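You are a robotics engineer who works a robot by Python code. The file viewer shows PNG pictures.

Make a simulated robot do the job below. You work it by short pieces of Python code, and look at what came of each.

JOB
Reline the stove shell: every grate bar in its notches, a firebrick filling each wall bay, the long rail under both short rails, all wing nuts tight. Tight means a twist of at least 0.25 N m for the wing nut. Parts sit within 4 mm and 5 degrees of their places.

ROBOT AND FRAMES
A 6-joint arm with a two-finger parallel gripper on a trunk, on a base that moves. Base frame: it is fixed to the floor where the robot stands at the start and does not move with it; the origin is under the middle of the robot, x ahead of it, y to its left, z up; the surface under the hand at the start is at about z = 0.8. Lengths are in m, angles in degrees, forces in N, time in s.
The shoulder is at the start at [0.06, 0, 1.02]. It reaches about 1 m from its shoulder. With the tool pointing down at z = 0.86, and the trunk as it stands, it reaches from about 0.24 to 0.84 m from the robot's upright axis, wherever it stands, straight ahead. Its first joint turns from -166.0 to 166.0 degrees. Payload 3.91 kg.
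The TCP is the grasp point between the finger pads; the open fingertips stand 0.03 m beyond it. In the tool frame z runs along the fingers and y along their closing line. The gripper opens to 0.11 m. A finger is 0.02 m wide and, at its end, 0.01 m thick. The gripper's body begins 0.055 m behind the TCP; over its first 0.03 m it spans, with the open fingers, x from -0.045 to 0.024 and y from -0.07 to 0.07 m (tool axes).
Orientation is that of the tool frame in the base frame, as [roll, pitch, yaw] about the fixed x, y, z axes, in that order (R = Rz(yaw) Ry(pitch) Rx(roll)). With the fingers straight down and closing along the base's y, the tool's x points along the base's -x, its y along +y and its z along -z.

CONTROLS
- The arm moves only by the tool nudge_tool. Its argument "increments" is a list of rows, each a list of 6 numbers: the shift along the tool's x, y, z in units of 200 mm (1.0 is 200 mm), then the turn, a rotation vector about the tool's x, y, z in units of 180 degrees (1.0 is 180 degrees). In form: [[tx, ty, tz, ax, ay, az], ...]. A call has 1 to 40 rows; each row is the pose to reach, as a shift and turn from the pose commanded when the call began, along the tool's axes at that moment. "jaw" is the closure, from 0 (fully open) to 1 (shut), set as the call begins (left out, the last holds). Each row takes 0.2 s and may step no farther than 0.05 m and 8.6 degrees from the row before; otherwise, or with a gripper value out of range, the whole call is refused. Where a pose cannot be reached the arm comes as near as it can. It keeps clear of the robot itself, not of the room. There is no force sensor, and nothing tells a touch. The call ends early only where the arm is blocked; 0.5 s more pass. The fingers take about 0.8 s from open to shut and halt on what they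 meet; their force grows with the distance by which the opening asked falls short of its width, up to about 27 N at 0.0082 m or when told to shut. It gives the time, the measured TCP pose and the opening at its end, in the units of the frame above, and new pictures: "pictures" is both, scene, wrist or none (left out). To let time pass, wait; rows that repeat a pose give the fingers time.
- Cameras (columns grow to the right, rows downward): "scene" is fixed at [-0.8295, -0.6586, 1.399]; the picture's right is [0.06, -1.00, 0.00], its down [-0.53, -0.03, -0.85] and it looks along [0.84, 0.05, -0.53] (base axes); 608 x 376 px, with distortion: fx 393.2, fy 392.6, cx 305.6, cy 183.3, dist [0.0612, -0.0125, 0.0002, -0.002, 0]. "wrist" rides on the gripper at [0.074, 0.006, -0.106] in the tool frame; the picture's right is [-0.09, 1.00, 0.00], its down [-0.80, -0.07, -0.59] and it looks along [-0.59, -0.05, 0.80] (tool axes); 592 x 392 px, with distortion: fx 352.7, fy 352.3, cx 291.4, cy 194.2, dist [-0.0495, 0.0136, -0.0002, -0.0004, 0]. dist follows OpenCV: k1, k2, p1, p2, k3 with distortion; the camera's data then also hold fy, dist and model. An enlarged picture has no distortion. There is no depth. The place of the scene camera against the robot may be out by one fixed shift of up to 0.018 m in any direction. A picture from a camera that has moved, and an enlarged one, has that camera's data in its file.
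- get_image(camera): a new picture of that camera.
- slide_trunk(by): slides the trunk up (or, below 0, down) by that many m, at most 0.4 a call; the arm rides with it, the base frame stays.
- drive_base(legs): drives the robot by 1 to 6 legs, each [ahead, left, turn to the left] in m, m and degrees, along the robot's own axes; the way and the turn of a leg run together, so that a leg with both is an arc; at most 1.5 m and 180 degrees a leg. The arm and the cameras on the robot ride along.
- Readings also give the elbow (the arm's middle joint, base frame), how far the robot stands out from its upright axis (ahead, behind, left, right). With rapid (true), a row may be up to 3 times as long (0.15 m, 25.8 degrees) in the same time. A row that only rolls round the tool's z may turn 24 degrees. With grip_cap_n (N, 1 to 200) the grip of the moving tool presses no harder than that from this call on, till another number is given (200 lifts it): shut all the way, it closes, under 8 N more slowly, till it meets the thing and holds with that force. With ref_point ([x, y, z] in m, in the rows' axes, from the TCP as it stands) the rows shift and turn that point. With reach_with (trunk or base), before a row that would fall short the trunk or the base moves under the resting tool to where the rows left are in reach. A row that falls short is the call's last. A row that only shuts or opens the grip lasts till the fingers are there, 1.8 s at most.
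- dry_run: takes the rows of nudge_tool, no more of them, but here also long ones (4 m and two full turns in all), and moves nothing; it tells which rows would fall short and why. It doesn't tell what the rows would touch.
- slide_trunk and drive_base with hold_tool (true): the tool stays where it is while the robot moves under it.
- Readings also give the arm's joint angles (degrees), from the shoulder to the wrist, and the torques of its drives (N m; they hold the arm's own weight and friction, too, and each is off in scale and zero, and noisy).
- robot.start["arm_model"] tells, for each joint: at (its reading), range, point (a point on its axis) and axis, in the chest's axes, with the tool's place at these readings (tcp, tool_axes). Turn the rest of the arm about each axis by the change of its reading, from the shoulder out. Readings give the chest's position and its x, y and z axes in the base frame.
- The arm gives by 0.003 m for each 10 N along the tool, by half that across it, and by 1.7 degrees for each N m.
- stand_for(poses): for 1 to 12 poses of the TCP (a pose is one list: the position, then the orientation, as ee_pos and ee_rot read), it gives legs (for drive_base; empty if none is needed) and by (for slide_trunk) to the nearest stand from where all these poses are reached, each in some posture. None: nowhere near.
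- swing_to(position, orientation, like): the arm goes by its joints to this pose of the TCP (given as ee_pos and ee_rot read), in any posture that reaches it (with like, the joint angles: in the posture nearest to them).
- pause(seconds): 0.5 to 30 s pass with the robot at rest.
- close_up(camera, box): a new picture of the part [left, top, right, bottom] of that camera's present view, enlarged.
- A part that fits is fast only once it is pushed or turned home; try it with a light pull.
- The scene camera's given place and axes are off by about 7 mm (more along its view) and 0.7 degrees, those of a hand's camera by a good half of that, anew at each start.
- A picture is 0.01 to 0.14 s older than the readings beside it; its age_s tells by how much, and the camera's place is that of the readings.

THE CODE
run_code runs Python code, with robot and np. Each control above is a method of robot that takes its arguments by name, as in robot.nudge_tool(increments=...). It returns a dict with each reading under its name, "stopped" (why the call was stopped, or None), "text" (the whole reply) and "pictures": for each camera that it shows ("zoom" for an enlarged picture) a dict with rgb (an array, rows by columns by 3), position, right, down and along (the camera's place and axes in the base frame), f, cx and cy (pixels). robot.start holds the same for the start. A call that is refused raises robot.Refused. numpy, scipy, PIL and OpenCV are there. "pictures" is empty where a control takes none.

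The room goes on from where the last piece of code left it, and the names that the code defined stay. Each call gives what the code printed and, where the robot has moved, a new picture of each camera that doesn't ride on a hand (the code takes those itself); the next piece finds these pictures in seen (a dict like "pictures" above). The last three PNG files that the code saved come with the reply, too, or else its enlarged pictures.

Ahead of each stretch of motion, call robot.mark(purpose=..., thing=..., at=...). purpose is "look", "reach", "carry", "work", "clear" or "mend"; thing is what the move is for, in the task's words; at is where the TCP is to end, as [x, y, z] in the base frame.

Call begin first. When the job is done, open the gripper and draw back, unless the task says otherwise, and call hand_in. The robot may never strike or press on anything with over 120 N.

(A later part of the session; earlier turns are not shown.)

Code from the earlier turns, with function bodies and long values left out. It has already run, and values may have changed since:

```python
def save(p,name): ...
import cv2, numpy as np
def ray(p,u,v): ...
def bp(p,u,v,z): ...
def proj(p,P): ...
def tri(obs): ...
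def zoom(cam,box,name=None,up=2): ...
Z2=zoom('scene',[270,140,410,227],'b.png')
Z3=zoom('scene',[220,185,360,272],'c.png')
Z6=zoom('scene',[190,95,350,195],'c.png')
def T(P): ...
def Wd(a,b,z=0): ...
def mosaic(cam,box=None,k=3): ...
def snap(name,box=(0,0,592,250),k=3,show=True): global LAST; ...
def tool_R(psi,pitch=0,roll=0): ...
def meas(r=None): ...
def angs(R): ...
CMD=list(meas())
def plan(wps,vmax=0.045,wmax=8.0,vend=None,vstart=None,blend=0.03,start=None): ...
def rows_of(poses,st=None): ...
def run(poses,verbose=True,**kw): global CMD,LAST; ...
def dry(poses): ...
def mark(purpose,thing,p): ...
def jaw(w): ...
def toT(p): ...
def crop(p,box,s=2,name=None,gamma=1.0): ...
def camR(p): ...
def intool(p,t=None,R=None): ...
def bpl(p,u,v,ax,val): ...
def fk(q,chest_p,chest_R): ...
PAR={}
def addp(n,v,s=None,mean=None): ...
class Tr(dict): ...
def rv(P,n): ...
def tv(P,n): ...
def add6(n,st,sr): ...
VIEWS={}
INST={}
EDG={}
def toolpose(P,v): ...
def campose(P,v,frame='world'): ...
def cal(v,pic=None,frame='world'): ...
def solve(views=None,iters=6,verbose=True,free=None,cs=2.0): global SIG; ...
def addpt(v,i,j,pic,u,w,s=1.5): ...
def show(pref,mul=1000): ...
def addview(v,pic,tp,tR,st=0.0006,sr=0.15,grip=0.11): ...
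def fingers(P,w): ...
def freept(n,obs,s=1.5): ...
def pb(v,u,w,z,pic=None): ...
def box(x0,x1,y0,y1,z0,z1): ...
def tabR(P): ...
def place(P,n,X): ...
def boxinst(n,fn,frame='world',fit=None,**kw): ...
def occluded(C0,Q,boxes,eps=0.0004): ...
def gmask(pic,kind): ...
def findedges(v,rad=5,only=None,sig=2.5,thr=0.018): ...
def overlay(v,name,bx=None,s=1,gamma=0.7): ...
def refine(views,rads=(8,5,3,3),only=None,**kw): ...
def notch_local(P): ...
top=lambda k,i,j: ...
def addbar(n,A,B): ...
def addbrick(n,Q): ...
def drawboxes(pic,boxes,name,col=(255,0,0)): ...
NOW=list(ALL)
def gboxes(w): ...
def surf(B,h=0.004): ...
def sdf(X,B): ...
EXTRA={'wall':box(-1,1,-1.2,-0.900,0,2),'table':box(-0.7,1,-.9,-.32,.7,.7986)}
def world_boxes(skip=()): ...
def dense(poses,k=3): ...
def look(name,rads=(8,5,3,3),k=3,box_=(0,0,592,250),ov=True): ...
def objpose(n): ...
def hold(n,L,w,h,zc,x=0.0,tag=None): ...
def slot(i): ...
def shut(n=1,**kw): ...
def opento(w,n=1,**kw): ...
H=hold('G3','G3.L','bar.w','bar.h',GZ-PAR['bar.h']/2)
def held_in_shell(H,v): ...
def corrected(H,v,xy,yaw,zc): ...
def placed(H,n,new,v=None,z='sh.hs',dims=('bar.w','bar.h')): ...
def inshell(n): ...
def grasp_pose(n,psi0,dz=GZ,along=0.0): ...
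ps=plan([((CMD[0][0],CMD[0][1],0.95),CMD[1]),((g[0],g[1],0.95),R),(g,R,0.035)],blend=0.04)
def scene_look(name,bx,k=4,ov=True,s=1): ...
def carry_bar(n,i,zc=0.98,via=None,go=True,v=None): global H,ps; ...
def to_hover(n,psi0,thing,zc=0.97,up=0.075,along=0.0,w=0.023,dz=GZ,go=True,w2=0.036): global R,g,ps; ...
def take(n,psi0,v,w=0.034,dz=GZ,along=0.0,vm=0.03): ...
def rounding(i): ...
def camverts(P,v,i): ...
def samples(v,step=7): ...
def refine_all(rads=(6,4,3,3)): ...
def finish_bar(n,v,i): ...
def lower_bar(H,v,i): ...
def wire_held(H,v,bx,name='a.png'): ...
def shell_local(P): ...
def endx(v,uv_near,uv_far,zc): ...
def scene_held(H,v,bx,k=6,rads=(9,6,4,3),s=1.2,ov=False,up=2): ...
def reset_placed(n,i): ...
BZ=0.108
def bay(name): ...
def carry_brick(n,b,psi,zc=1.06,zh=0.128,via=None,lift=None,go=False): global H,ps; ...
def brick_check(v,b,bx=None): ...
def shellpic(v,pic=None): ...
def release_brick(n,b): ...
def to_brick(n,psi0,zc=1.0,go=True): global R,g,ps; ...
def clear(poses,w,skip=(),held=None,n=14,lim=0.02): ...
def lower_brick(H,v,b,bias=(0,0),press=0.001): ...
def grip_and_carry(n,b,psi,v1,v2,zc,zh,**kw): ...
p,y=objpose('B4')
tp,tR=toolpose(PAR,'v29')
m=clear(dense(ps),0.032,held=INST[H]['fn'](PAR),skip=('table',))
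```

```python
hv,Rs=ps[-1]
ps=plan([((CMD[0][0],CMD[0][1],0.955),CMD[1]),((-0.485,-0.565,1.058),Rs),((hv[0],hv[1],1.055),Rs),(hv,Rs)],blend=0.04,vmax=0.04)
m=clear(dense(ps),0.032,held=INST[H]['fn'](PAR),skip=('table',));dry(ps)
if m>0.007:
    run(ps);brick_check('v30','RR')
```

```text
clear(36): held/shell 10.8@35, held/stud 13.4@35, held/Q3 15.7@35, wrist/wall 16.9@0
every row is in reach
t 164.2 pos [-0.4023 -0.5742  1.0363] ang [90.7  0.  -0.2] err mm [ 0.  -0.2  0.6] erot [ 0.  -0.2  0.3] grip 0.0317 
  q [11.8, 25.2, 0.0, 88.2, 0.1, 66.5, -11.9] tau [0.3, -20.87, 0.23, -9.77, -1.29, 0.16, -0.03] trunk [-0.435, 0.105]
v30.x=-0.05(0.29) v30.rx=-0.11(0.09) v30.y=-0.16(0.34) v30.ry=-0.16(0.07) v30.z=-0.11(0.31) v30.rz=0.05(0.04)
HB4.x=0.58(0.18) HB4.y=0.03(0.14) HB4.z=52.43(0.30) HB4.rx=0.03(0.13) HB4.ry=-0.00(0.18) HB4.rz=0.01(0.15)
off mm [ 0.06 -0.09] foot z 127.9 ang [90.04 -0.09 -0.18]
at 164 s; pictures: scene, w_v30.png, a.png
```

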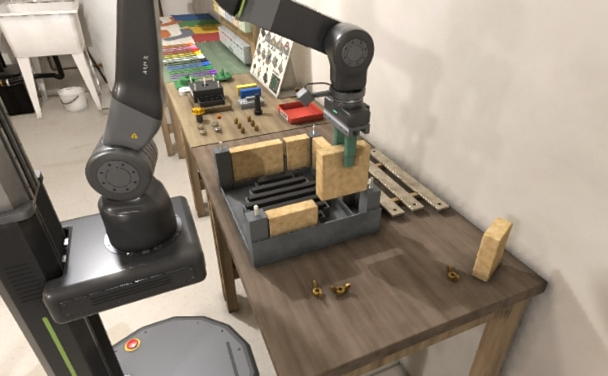

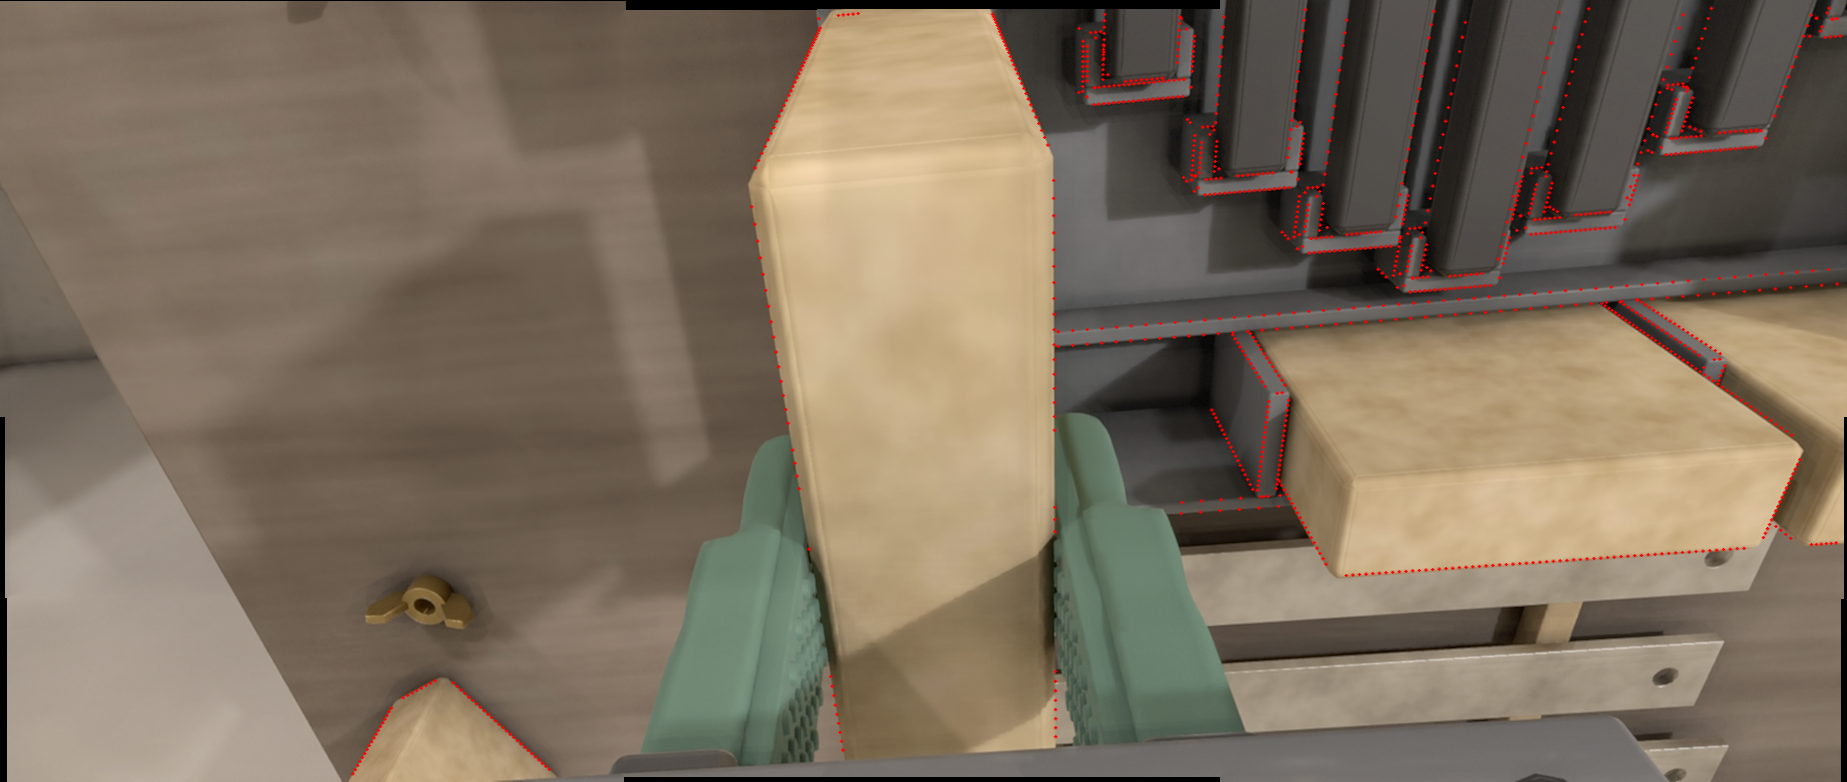

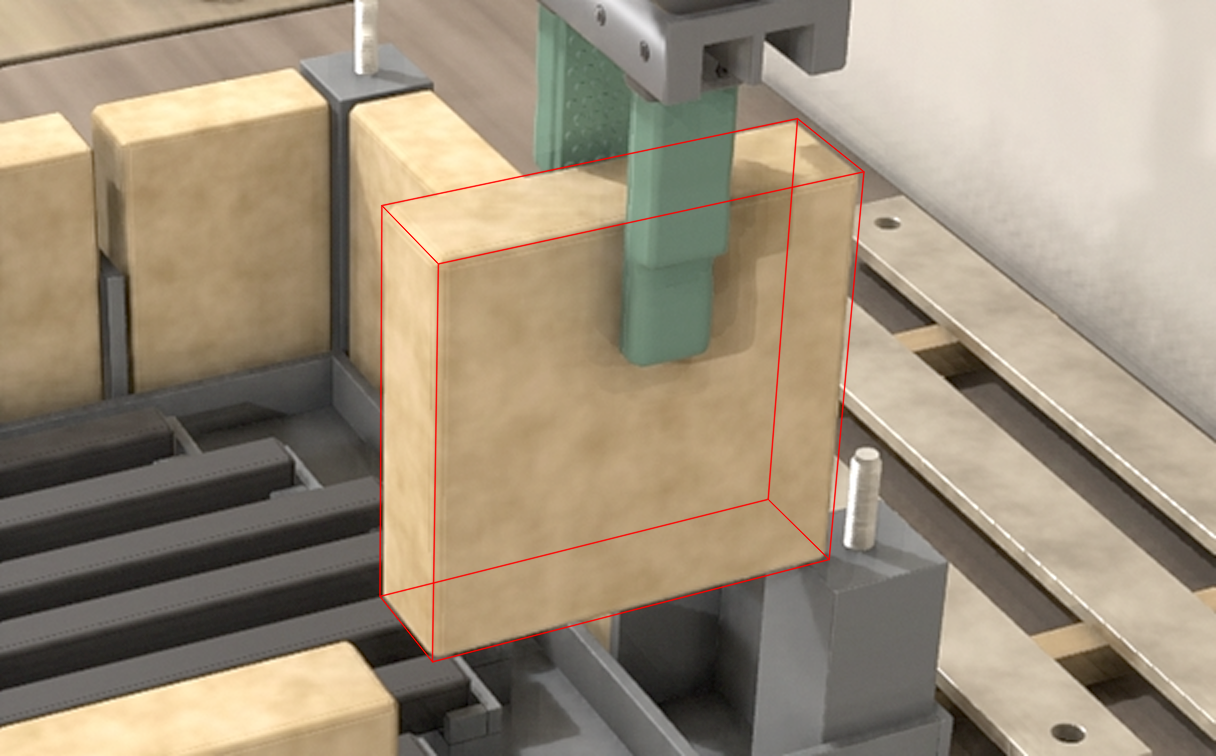

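```python
lower_brick(H,'v30','RR',bias=(0,0.0004),press=0.0007)
ZA=zoom('scene',[270,165,400,246],'a.png')
release_brick('B4','RR')
g,R=grasp_pose('B5',115,BZ)
ps=plan([((CMD[0][0],CMD[0][1],1.0),CMD[1]),((-0.50,-0.68,1.0),tool_R(102)),((g[0],g[1],0.978),R),(g,R,0.025)],blend=0.03)
clear(dense(ps),0.048,skip=('table',));dry(ps)
```

```text
move [   0.     0.1 -124.6] turn [ 0.09  0.18 -0.04]
t 166.7 pos [-0.4035 -0.5738  0.9126] ang [90.6  0.2  0.4] err mm [-1.2  0.1  1.5] erot [0.11 0.22 0.23] grip 0.0317 
  q [11.6, 36.3, 0.0, 95.8, -0.5, 47.9, -11.4] tau [0.65, -22.02, -0.02, -7.07, -0.89, 0.18, -0.02] trunk [-0.435, 0.105]
t 168.1 pos [-0.4035 -0.5741  0.9121] ang [90.6  0.2  0.2] err mm [-1.2 -0.1  1. ] erot [0.11 0.02 0.23] grip 0.0478 
  q [11.6, 36.4, 0.0, 95.7, -0.5, 48.0, -11.4] tau [0.31, -18.6, -0.11, -5.29, -0.72, -0.05, 0.0] trunk [-0.435, 0.105]
clear(42): fing/B5 7.9@36, fing/Q4 8.0@4, fing/shell 18.0@0, fing/stud 20.0@13
every row is in reach
at 168 s; pictures: scene, a.png
```

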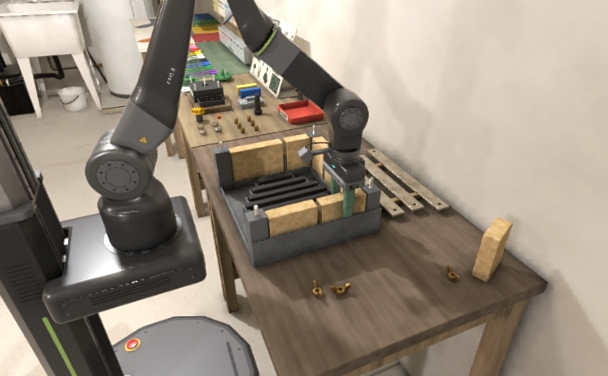

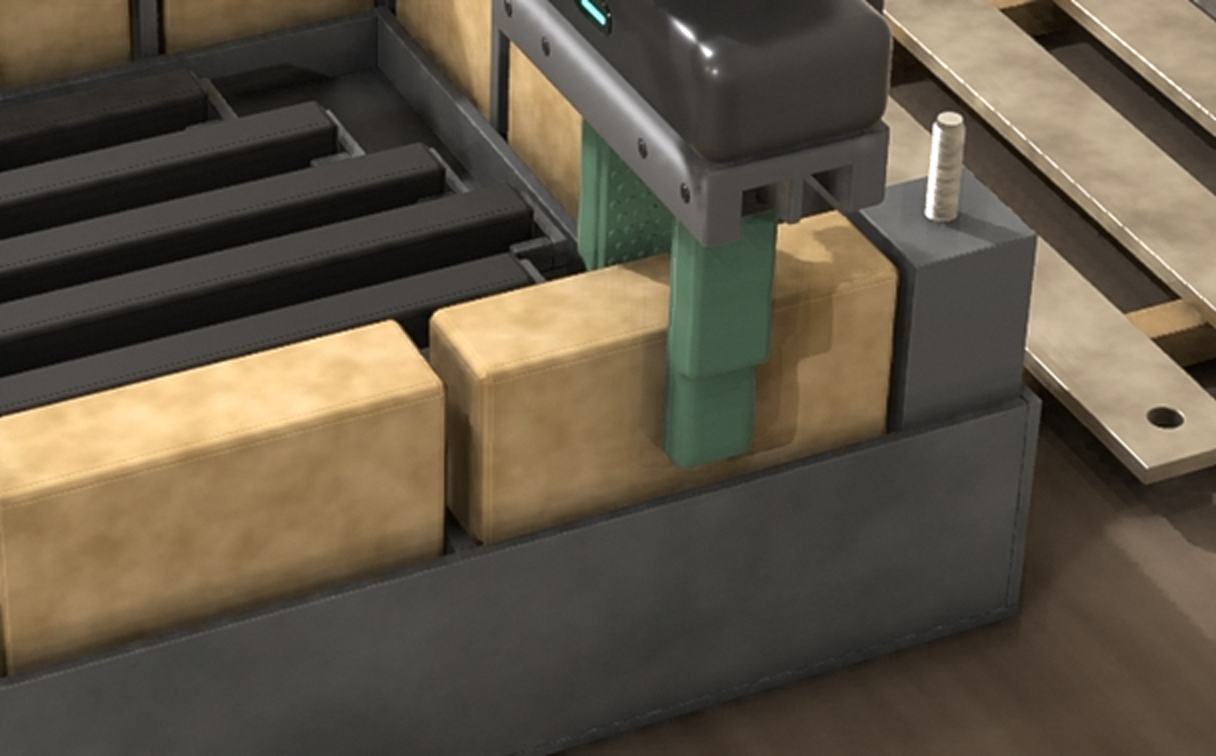

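```python
ps=plan([((CMD[0][0],CMD[0][1],1.0),CMD[1]),((-0.50,-0.68,1.0),tool_R(102)),((g[0],g[1],0.98),R,0.03),(g,R,0.016)],blend=0.025)
clear(dense(ps),0.048,skip=('table',))
mark('reach','firebrick',g)
run(ps)
look('v31');show('B5')
p,y=objpose('B5');tp,tR=toolpose(PAR,'v31');print(tR.T@(p-tp)*1000,(y-angs(tR)[0]+90)%180-90)
```

```text
clear(51): fing/B5 7.9@45, fing/Q4 8.0@3, fing/shell 18.3@0, fing/stud 19.8@12
t 171.9 pos [-0.6216 -0.8145  0.9082] ang [116.4   0.3  -0.2] err mm [ 1.3 -1.6  0.8] erot [ 0.36 -0.05  0.31] grip 0.0478 
  q [24.7, 74.9, 0.0, 17.5, -0.1, 87.5, -50.7] tau [0.28, -32.68, 0.09, -8.79, -0.93, 0.05, 0.07] trunk [-0.435, 0.105]
v31.x=-0.26(0.29) v31.rx=-0.04(0.13) v31.y=-0.33(0.33) v31.ry=-0.05(0.11) v31.z=-0.12(0.43) v31.rz=0.01(0.14)
B5.x=-622.88(0.27) B5.y=-812.78(0.34) B5.yaw=-63.93(0.17) B5.L=75.35(0.28)
[  0.3498   0.4123 107.7982] -0.033364762737761566
at 172 s; pictures: scene, w_v31.png
```

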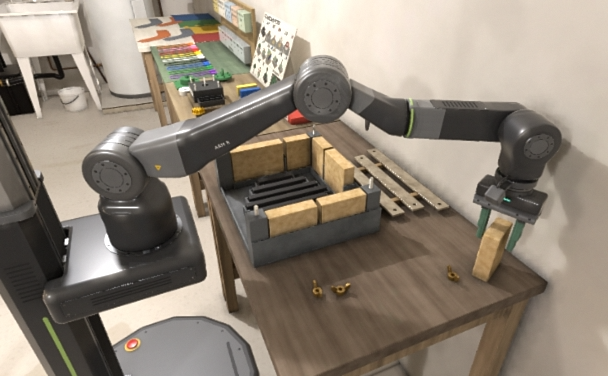

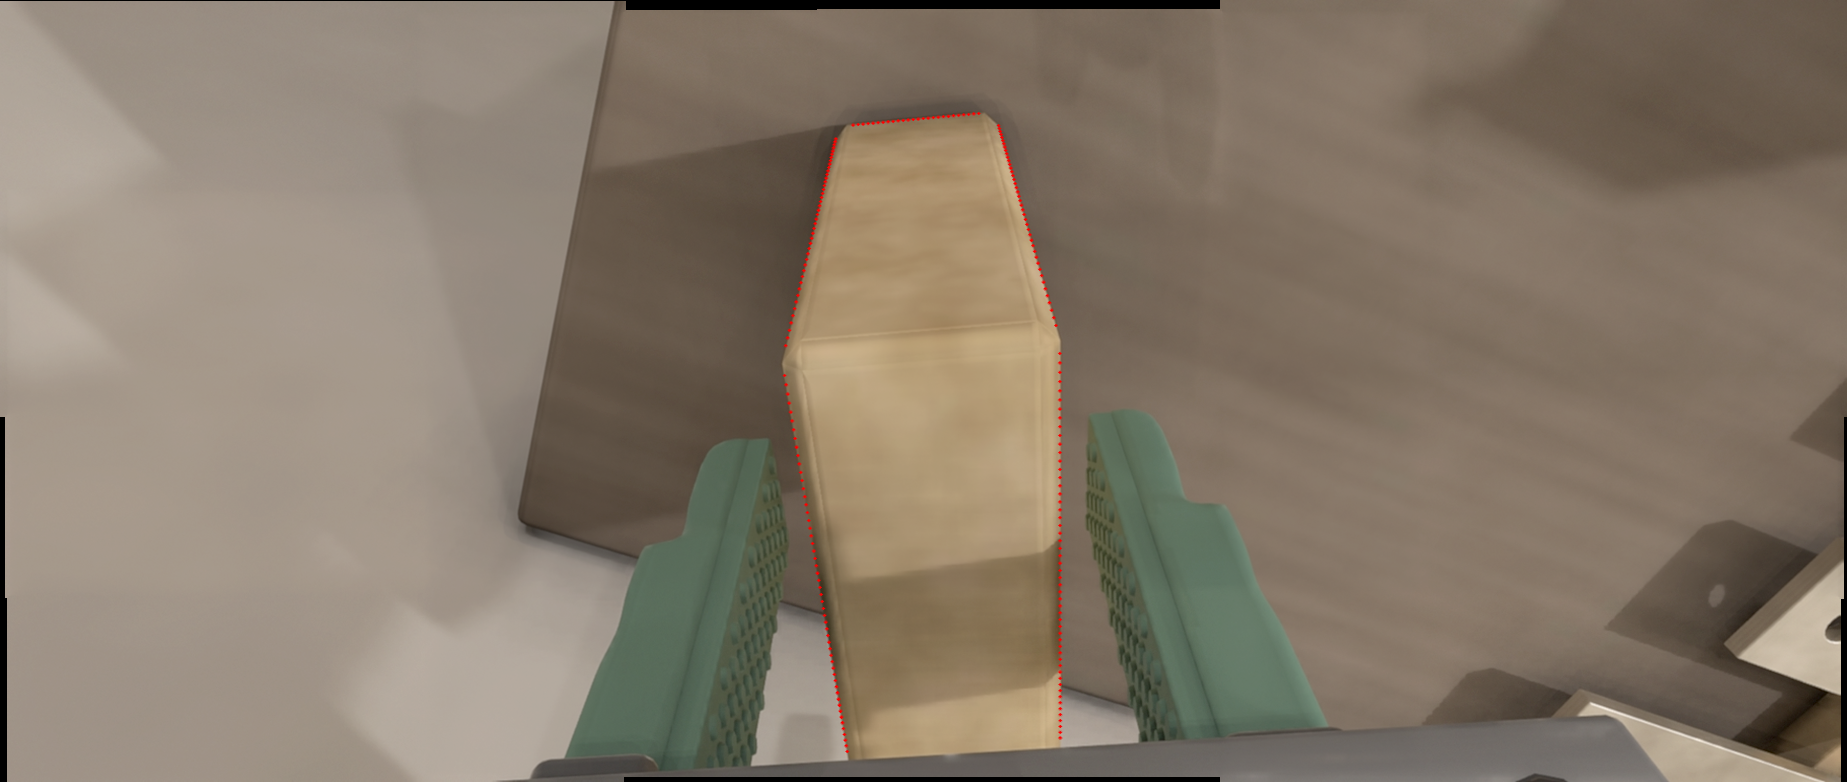

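```python
shut()
carry_brick('B5','BR',180,zc=1.055,zh=0.129,lift=0.955,via=[((-0.48,-0.745,1.055),tool_R(150)),((-0.355,-0.715,1.058),tool_R(178))])
m=clear(dense(ps),0.032,held=INST[H]['fn'](PAR),skip=('table',))
if m>0.007:
    run(ps);brick_check('v32','BR')
```

```text
t 173.4 pos [-0.6224 -0.8141  0.9061] ang [116.5   0.2  -0.3] err mm [ 0.6 -1.3 -1.3] erot [ 0.31 -0.18  0.41] grip 0.0317 
  q [24.8, 75.1, 0.0, 17.2, 0.1, 87.9, -50.8] tau [-0.57, -35.1, 0.21, -9.93, -1.17, -0.23, 0.06] trunk [-0.435, 0.105]
clear(39): held/shell 11.0@38, held/Q4 13.1@38, held/stud 13.6@33, held/Q7 15.8@38
every row is in reach
13
clear(39): held/shell 11.0@38, held/Q4 13.1@38, held/stud 13.6@33, held/Q7 15.8@38
t 177.1 pos [-0.3445 -0.6494  1.0348] ang [-179.5    0.2    0.1] err mm [ 0.4 -0.2 -1.1] erot [-0.1  0.2  0.1] grip 0.0317 
  q [3.7, 32.0, 0.0, 78.0, -0.3, 69.9, -93.6] tau [0.04, -22.81, -0.21, -9.1, -1.18, 0.0, 0.02] trunk [-0.435, 0.105]
v32.x=-0.24(0.30) v32.rx=-0.07(0.08) v32.y=-0.67(0.28) v32.ry=0.05(0.08) v32.z=-0.17(0.39) v32.rz=0.16(0.05)
HB5.x=-0.28(0.20) HB5.y=-0.14(0.11) HB5.z=51.43(0.35) HB5.rx=0.04(0.11) HB5.ry=0.05(0.25) HB5.rz=0.31(0.17)
off mm [-0.11 -1.46] foot z 128.8 ang [179.8    0.14  -0.08]
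at 177 s; pictures: scene, w_v32.png, a.png
```

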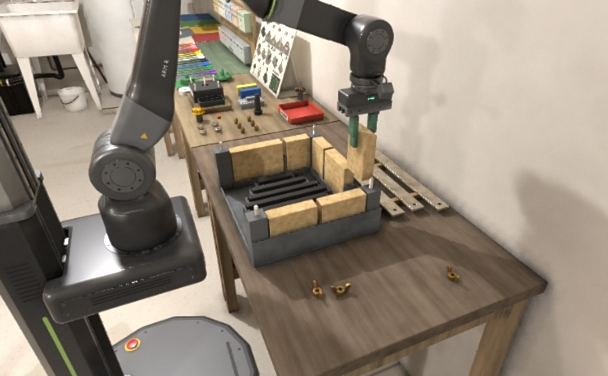

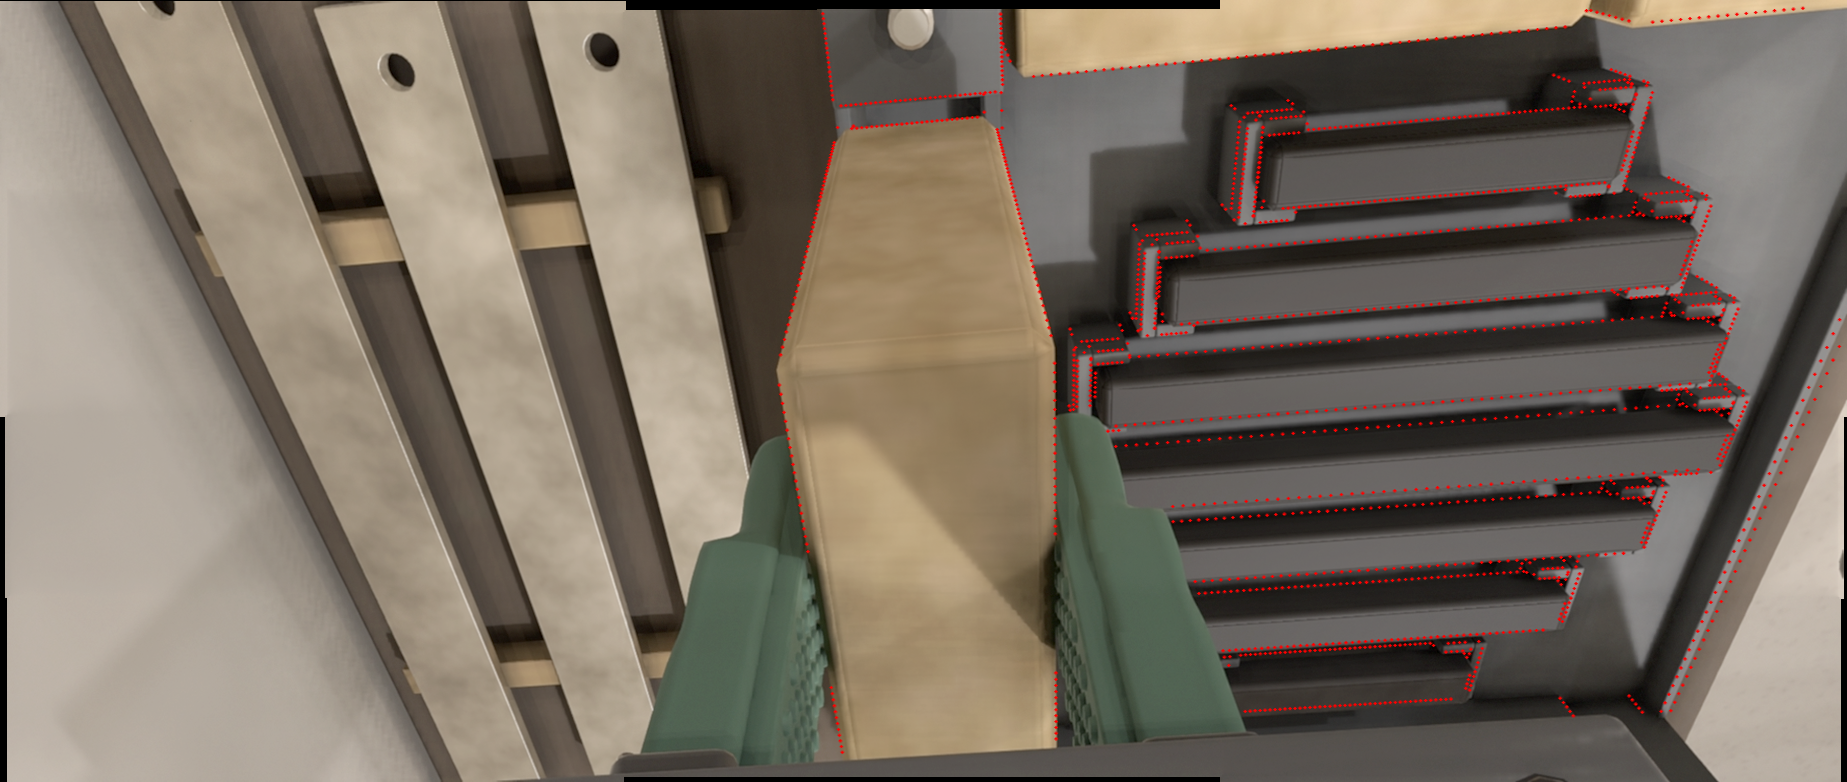

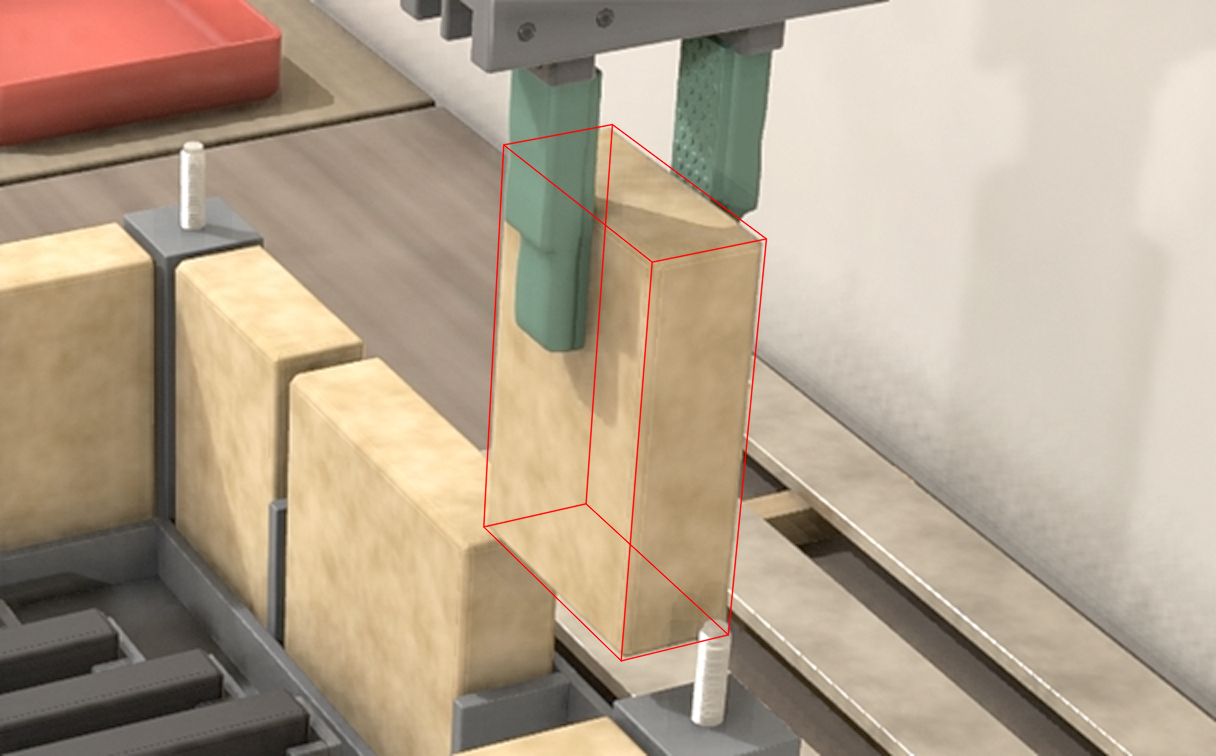

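```python
lower_brick(H,'v32','BR',press=0.0006)
release_brick('B5','BR')
ZA=zoom('scene',[290,140,420,221],'a.png')
# rails, first guess from pictures already taken
def tv2(*obs): 
    X,e=tri([(cal(v,p) if p is not None else cal(v),u,w) for v,p,u,w in obs]);return X,np.round(np.array(e)*1000,2)
print('R1 right hole',tv2(('v15',None,1205,324),('v32',None,602,51),('v20',None,183,625)))
print('R2 right hole',tv2(('v15',None,1191,509),('v32',None,396,71),('v20',None,251,736)))
print('R3 right hole',tv2(('v29',None,1570,179),('v32',None,157,3)))
print('R1 left hole',tv2(('v26',None,651,279),('v30',None,1717,557),('sc0',Z2,648,189)))
print('R2 left hole',tv2(('v26',None,469,295),('v30',None,1665,677),('v22',None,524,639)))
print('R3 left hole',tv2(('v26',None,320,378),('v30',None,1676,775),('v22',None,383,701)))
print('R1 corners',tv2(('v15',None,1143,268),('v20',None,122,593)),tv2(('v15',None,1139,386),('v20',None,165,661)))
print('R3 corners',tv2(('v26',None,292,428),('v22',None,354,739)),tv2(('v26',None,389,420),('v22',None,445,732)))
print('stud BL',tv2(('v13',None,1682,180),('sc0',Z6,938,226)),'BR',tv2(('v15',None,1349,45),('v32',None,910,28),('sc0',Z2,882,327)),'FR',tv2(('v2',None,246,104),('sc0',Z3,310,181)))
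```

```text
move [  -0.1    1.2 -125.4] turn [-0.08 -0.14  0.2 ]
t 179.5 pos [-0.3449 -0.65    0.9109] ang [-179.2    0.     0. ] err mm [ 0.1 -2.   0.4] erot [0.08 0.14 0.2 ] grip 0.0317 
  q [3.8, 41.7, 0.0, 85.5, 0.0, 52.7, -94.1] tau [-0.16, -24.01, 0.2, -7.64, -0.98, 0.12, 0.05] trunk [-0.435, 0.105]
t 180.0 pos [-0.3443 -0.6489  0.9105] ang [-179.2    0.1    0. ] err mm [ 0.7 -0.9  0. ] erot [0.08 0.24 0.2 ] grip 0.0478 
  q [3.7, 41.8, 0.0, 85.5, -0.1, 52.7, -94.1] tau [0.7, -21.08, 0.1, -6.41, -0.66, 0.1, -0.05] trunk [-0.435, 0.105]
R1 right hole (array([-0.3856, -0.7385,  0.8195]), array([0.35, 0.47, 0.44]))
R2 right hole (array([-0.3851, -0.7982,  0.82  ]), array([0.35, 0.52, 0.18]))
R3 right hole (array([-0.4057, -0.8654,  0.8076]), array([0.8, 0.8]))
R1 left hole (array([-0.1112, -0.7375,  0.8184]), array([0.1 , 0.34, 0.27]))
R2 left hole (array([-0.1113, -0.7968,  0.8199]), array([0.11, 0.34, 0.31]))
R3 left hole (array([-0.0872, -0.8561,  0.8201]), array([0.41, 0.87, 0.49]))
R1 corners (array([-0.4033, -0.7222,  0.8178]), array([0.07, 0.07])) (array([-0.4029, -0.7562,  0.8185]), array([0.09, 0.09]))
R3 corners (array([-0.0699, -0.8743,  0.8197]), array([0.09, 0.09])) (array([-0.0696, -0.8401,  0.8183]), array([0.12, 0.12]))
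stud BL (array([-0.0799, -0.6472,  0.9449]), array([0.19, 0.19])) BR (array([-0.4015, -0.6496,  0.9454]), array([0.27, 0.2 , 0.09])) FR (array([-0.4028, -0.3748,  0.9451]), array([0.05, 0.05]))
at 180 s; pictures: scene, a.png
```

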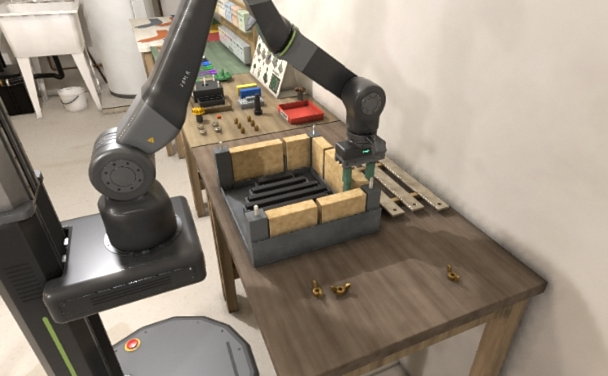

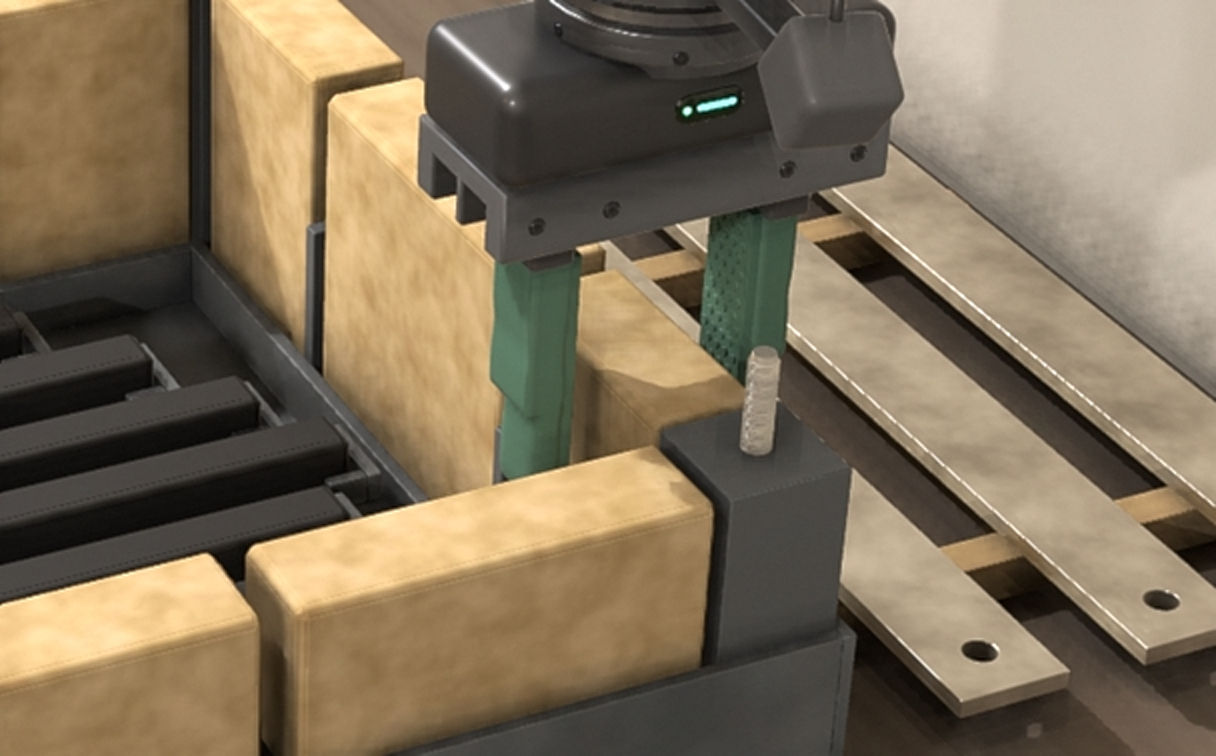

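```python
def circ(c,r,n=20): 
    t=np.arange(n)*2*np.pi/n;return np.array(c)+r*np.column_stack([np.cos(t),np.sin(t),np.zeros(n)])
def polyinst(n,fn,k,frame='world',m=20,eps=0.0006):
    INST[n]=dict(fn=fn,frame=frame,poly=True,eps=eps,edges=[(j*m+i,j*m+(i+1)%m) for j in range(k) for i in range(m)])
for k,v in dict(w=.034,t=.006,z=.020,r=.005,e=.0175).items(): addp('ra.'+k,v,.002)
addp('ra.S',.275,.003);addp('ra.Lg',.3216,.003)
RLEN={'R1':'ra.S','R2':'ra.S','R3':'ra.Lg'}
def rail_local(P,n): 
    h=P[RLEN[n]]/2+P['ra.e'];return box(-h,h,-P['ra.w']/2,P['ra.w']/2,-P['ra.t'],0)
def holes_local(P,n): return np.vstack([circ((s*P[RLEN[n]]/2,0,0),P['ra.r']) for s in(-1,1)])
for n,(x,y) in dict(R1=(-0.2484,-0.7380),R2=(-0.2482,-0.7975),R3=(-0.2478,-0.8575)).items():
    addp(n+'.x',x,.01);addp(n+'.y',y,.01);addp(n+'.yaw',np.radians(.3),.03)
    boxinst(n,lambda P,n=n:place(P,n,rail_local(P,n)+[0,0,P['ra.z']]),r=0.0004)
    polyinst(n+'h',lambda P,n=n:place(P,n,holes_local(P,n)+[0,0,P['ra.z']]),2)
for k,v in dict(x=.1608,yb=-.1388,yf=.1362,h=.146,r=.004,rt=.0033).items(): addp('st.'+k,v,.002)
STUD={'FL':(1,'st.yf'),'FR':(-1,'st.yf'),'BL':(1,'st.yb'),'BR':(-1,'st.yb')}
def stud_xy(P,k): return STUD[k][0]*P['st.x'],P[STUD[k][1]]
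for k in STUD:
    def fn(P,k=k):
        x,y=stud_xy(P,k);return place(P,'sh',box(x-.004,x+.004,y-.004,y+.004,(.1246 if k[0]=='F' else .1183)-.003,P['st.h']+.002))
    boxinst('S'+k,fn,r=0.00398,fit=lambda kk,i,j:j-i==1)
polyinst('Stop',lambda P:place(P,'sh',np.vstack([circ((*stud_xy(P,k),P['st.h']),P['st.rt'],12) for k in STUD])),4,m=12,eps=0.002)
NEW=['R1','R2','R3','R1h','R2h','R3h','SFL','SFR','SBL','SBR','Stop']
use=['sc0','v1','v2','v3','v13','v15','v20','v22','v26','v29','v30','v31','v32']
for v in use: VIEWS[v]['inst']+=NEW
NOW+=NEW;EXTRA.pop('rails')
for rad in(7,5,3,3):
    for v in use: findedges(v,rad,NEW)
    solve(iters=2,verbose=False)
for p in('ra','R','st','sh.x','sh.y','tab','he'):show(p)
print(np.round([pb('v25',0,418,0),pb('v25',535,420,0),pb('v27',60,570,0),pb('v27',580,402,0),pb('v28',0,463,0),pb('v28',160,448,0),pb('v1',38,423,0),pb('v1',665,370,0),pb('v29',108,645,0),pb('v29',270,527,0)],4))
zt=PAR['tab.z']
print('table edge',np.round([pb('v32',60,5,zt),pb('v32',440,778,zt),pb('v26',55,2,zt),pb('v26',443,779,zt),pb('v13',90,2,zt),pb('v13',245,768,zt),pb('v29',1200,500,zt),pb('v29',1845,180,zt)],4))
overlay('v32','a.png',(0,0,1100,782),1.3);overlay('v15','b.png',(1000,0,1847,782),1.4);overlay('v13','c.png',(1300,0,1847,350),2);
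```

```text
ra.w=35.15(0.14) ra.t=5.93(0.22) ra.z=19.51(0.22) ra.r=0.27(0.00) ra.e=17.54(0.15) ra.S=274.99(0.29) ra.Lg=321.78(0.47)
R1.x=-248.38(0.21) R1.y=-738.23(0.21) R1.yaw=0.34(0.04) R2.x=-248.05(0.23) R2.y=-798.14(0.24) R2.yaw=0.34(0.05) R3.x=-247.78(0.29) R3.y=-858.02(0.30) R3.yaw=0.35(0.06)
st.x=160.81(0.15) st.yb=-138.86(1.27) st.yf=136.21(1.27) st.h=146.64(0.32) st.r=0.23(0.00) st.rt=0.19(0.01)
sh.x=-241.83(0.12)
sh.y=-509.91(1.27) sh.yaw=0.40(0.03)
tab.z=798.60(0.30) tab.rx=-0.14(0.04) tab.ry=0.04(0.03)
he.x=10.68(0.19) he.rx=0.29(0.03) he.y=-1.95(0.14) he.ry=-0.10(0.04) he.z=-11.55(0.30) he.rz=-0.08(0.03) he.f=0.51(0.65)
[[-1.581  -0.9196  0.    ]
 [-1.01   -0.9156  0.    ]
 [-1.7715 -0.9147  0.    ]
 [-1.08   -0.91    0.    ]
 [-1.5772 -0.9169  0.    ]
 [-1.3683 -0.9123  0.    ]
 [-1.7738 -0.9169  0.    ]
 [-0.9281 -0.9099 -0.    ]
 [-1.7687 -0.9123  0.    ]
 [-1.4526 -0.9063  0.    ]]
table edge [[-0.407  -0.9006  0.7986]
 [-0.0848 -0.8983  0.7986]
 [-0.2    -0.8987  0.7986]
 [ 0.1247 -0.8962  0.7986]
 [-0.0197 -0.8975  0.7986]
 [ 0.2188 -0.8964  0.7986]
 [-0.4968 -0.9007  0.7986]
 [-0.3552 -0.9     0.7986]]
at 180 s; pictures: a.png, b.png, c.png
```

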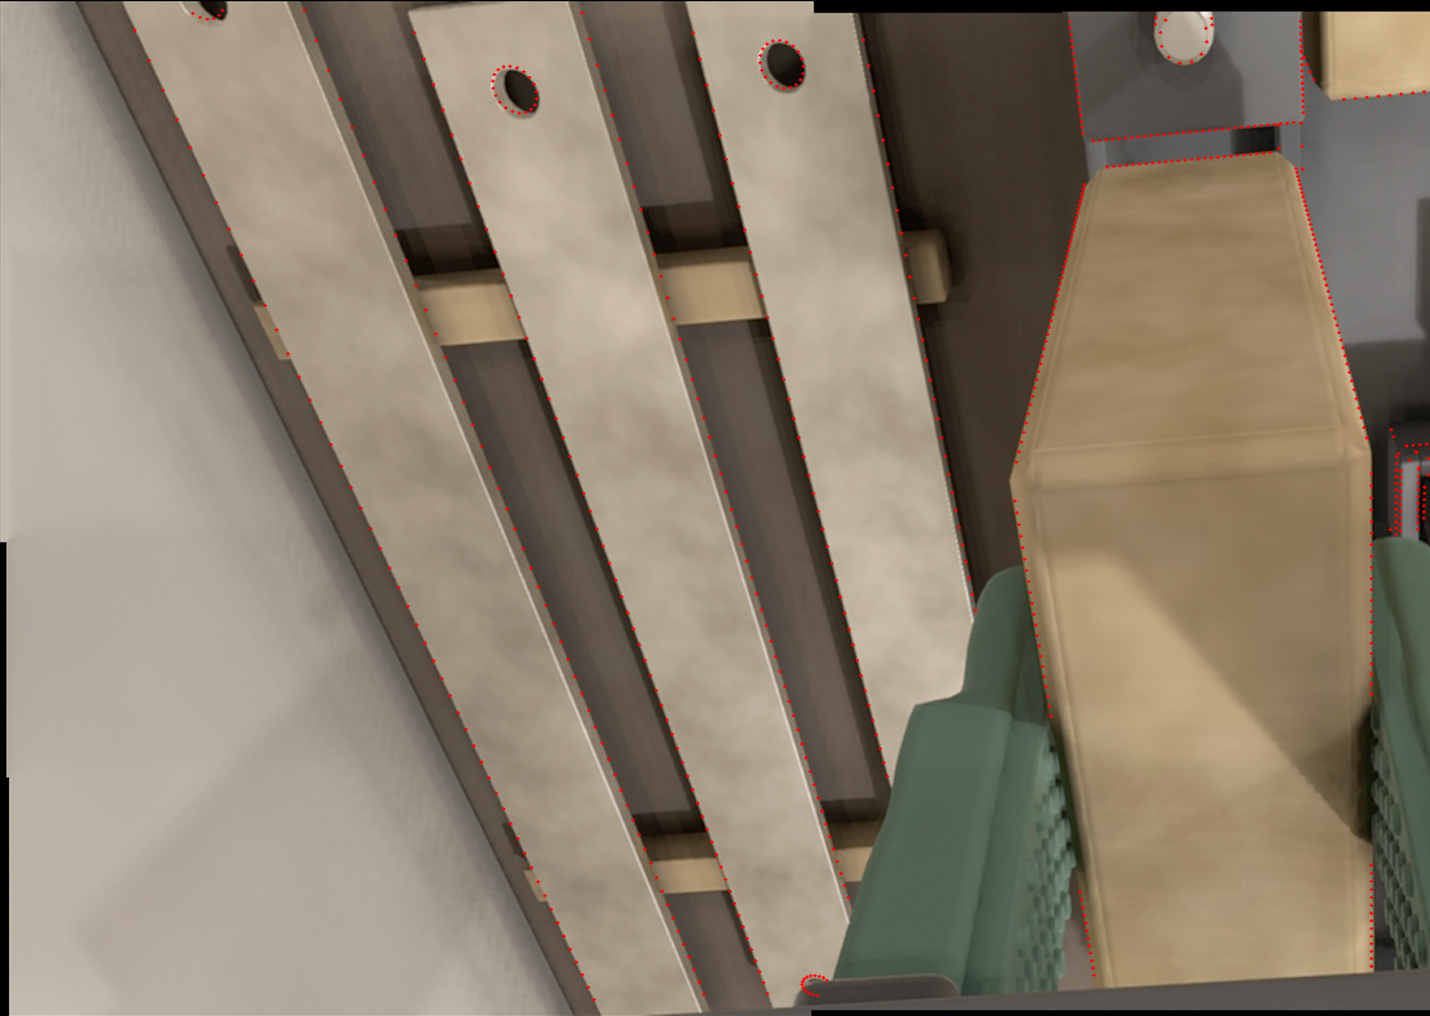

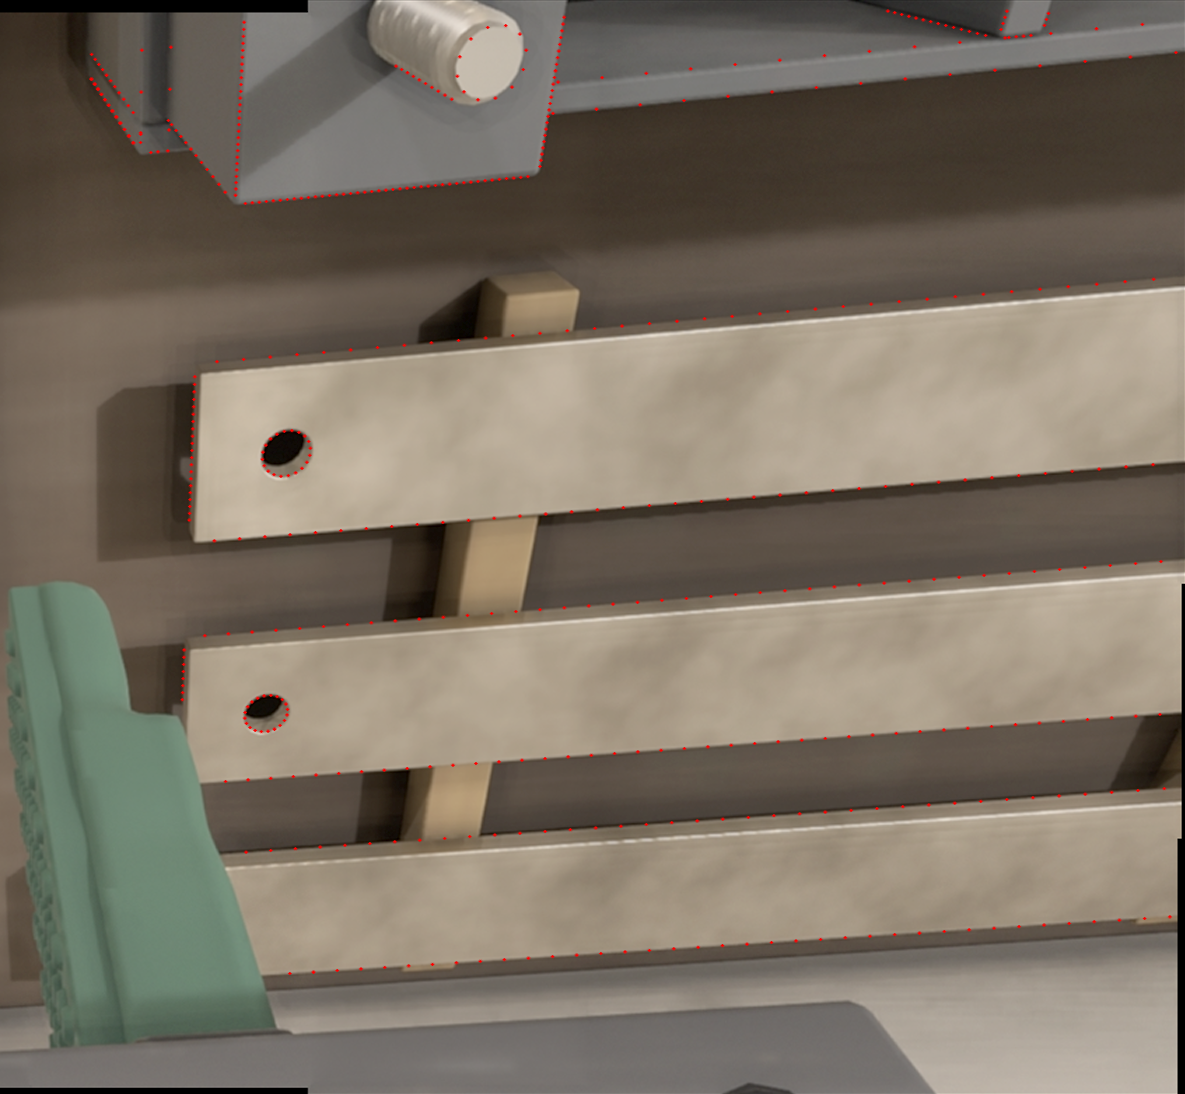

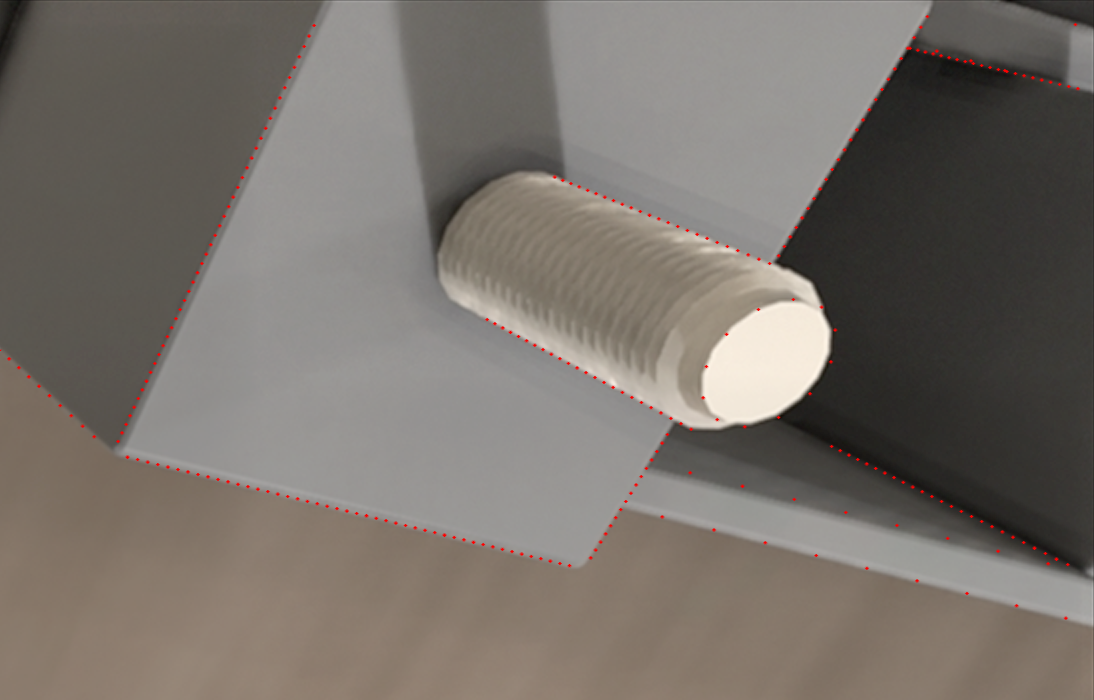

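```python
EXTRA['wall']=box(-1,1,-1.2,-0.902,0,2)
for k,x in(('bat1',-0.345),('bat2',-0.152)): EXTRA[k]=box(x-.009,x+.009,-0.88,-0.705,.798,.812)
def rail_c(n): return place(PAR,n,np.array([[0,0,PAR['ra.z']-PAR['ra.t']/2]]))[0],np.degrees(PAR[n+'.yaw'])
RZ=0.024;PHI=9.0
def long_grasp(off=0.0035):
    c,y=rail_c('R3');R=tabR(PAR)@tool_R(180+y,0,PHI)
    return c+[0,off,0]-R[:,2]*RZ,R
g,R=long_grasp();print(g,R[:,2])
hv=g-R[:,2]*0.10
ps=plan([((CMD[0][0],CMD[0][1],0.995),CMD[1]),(g-R[:,2]*0.16,R),(hv,R)],blend=0.035)
clear(dense(ps),0.048,skip=('table',));dry(ps)
clear([(g-R[:,2]*d,R) for d in np.linspace(0.1,0,21)],0.048)
mark('reach','long rail',g)
run(ps)
look('v33');show('R3');show('R2')
```

```text
[-0.2478 -0.8507  0.8396] [ 0.0003 -0.1589 -0.9873]
clear(30): fing/Q5 7.2@0, fing/shell 16.8@0
every row is in reach
clear(21): fing/R3 2.8@19, fing/R2 3.9@17, body/wall 4.6@20, fing/table 6.0@20, fing/wall 12.9@20, car/wall 19.9@20
t 182.6 pos [-0.2466 -0.8344  0.9392] ang [-179.6    0.1    9.1] err mm [1.2 0.3 0.8] erot [0.04 0.06 0.05] grip 0.0478 
  q [-5.5, 55.4, 0.0, 53.6, -1.1, 61.8, -84.1] tau [0.35, -28.43, -0.08, -7.23, -0.93, -0.3, -0.04] trunk [-0.435, 0.105]
v33.x=-0.01(0.60) v33.rx=0.02(0.12) v33.y=0.45(0.35) v33.ry=0.04(0.13) v33.z=-0.26(0.35) v33.rz=0.00(0.07)
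R3.x=-247.74(0.28) R3.y=-858.14(0.28) R3.yaw=0.33(0.06)
R2.x=-248.02(0.23) R2.y=-798.24(0.23) R2.yaw=0.34(0.05)
at 183 s; pictures: scene, w_v33.png
```

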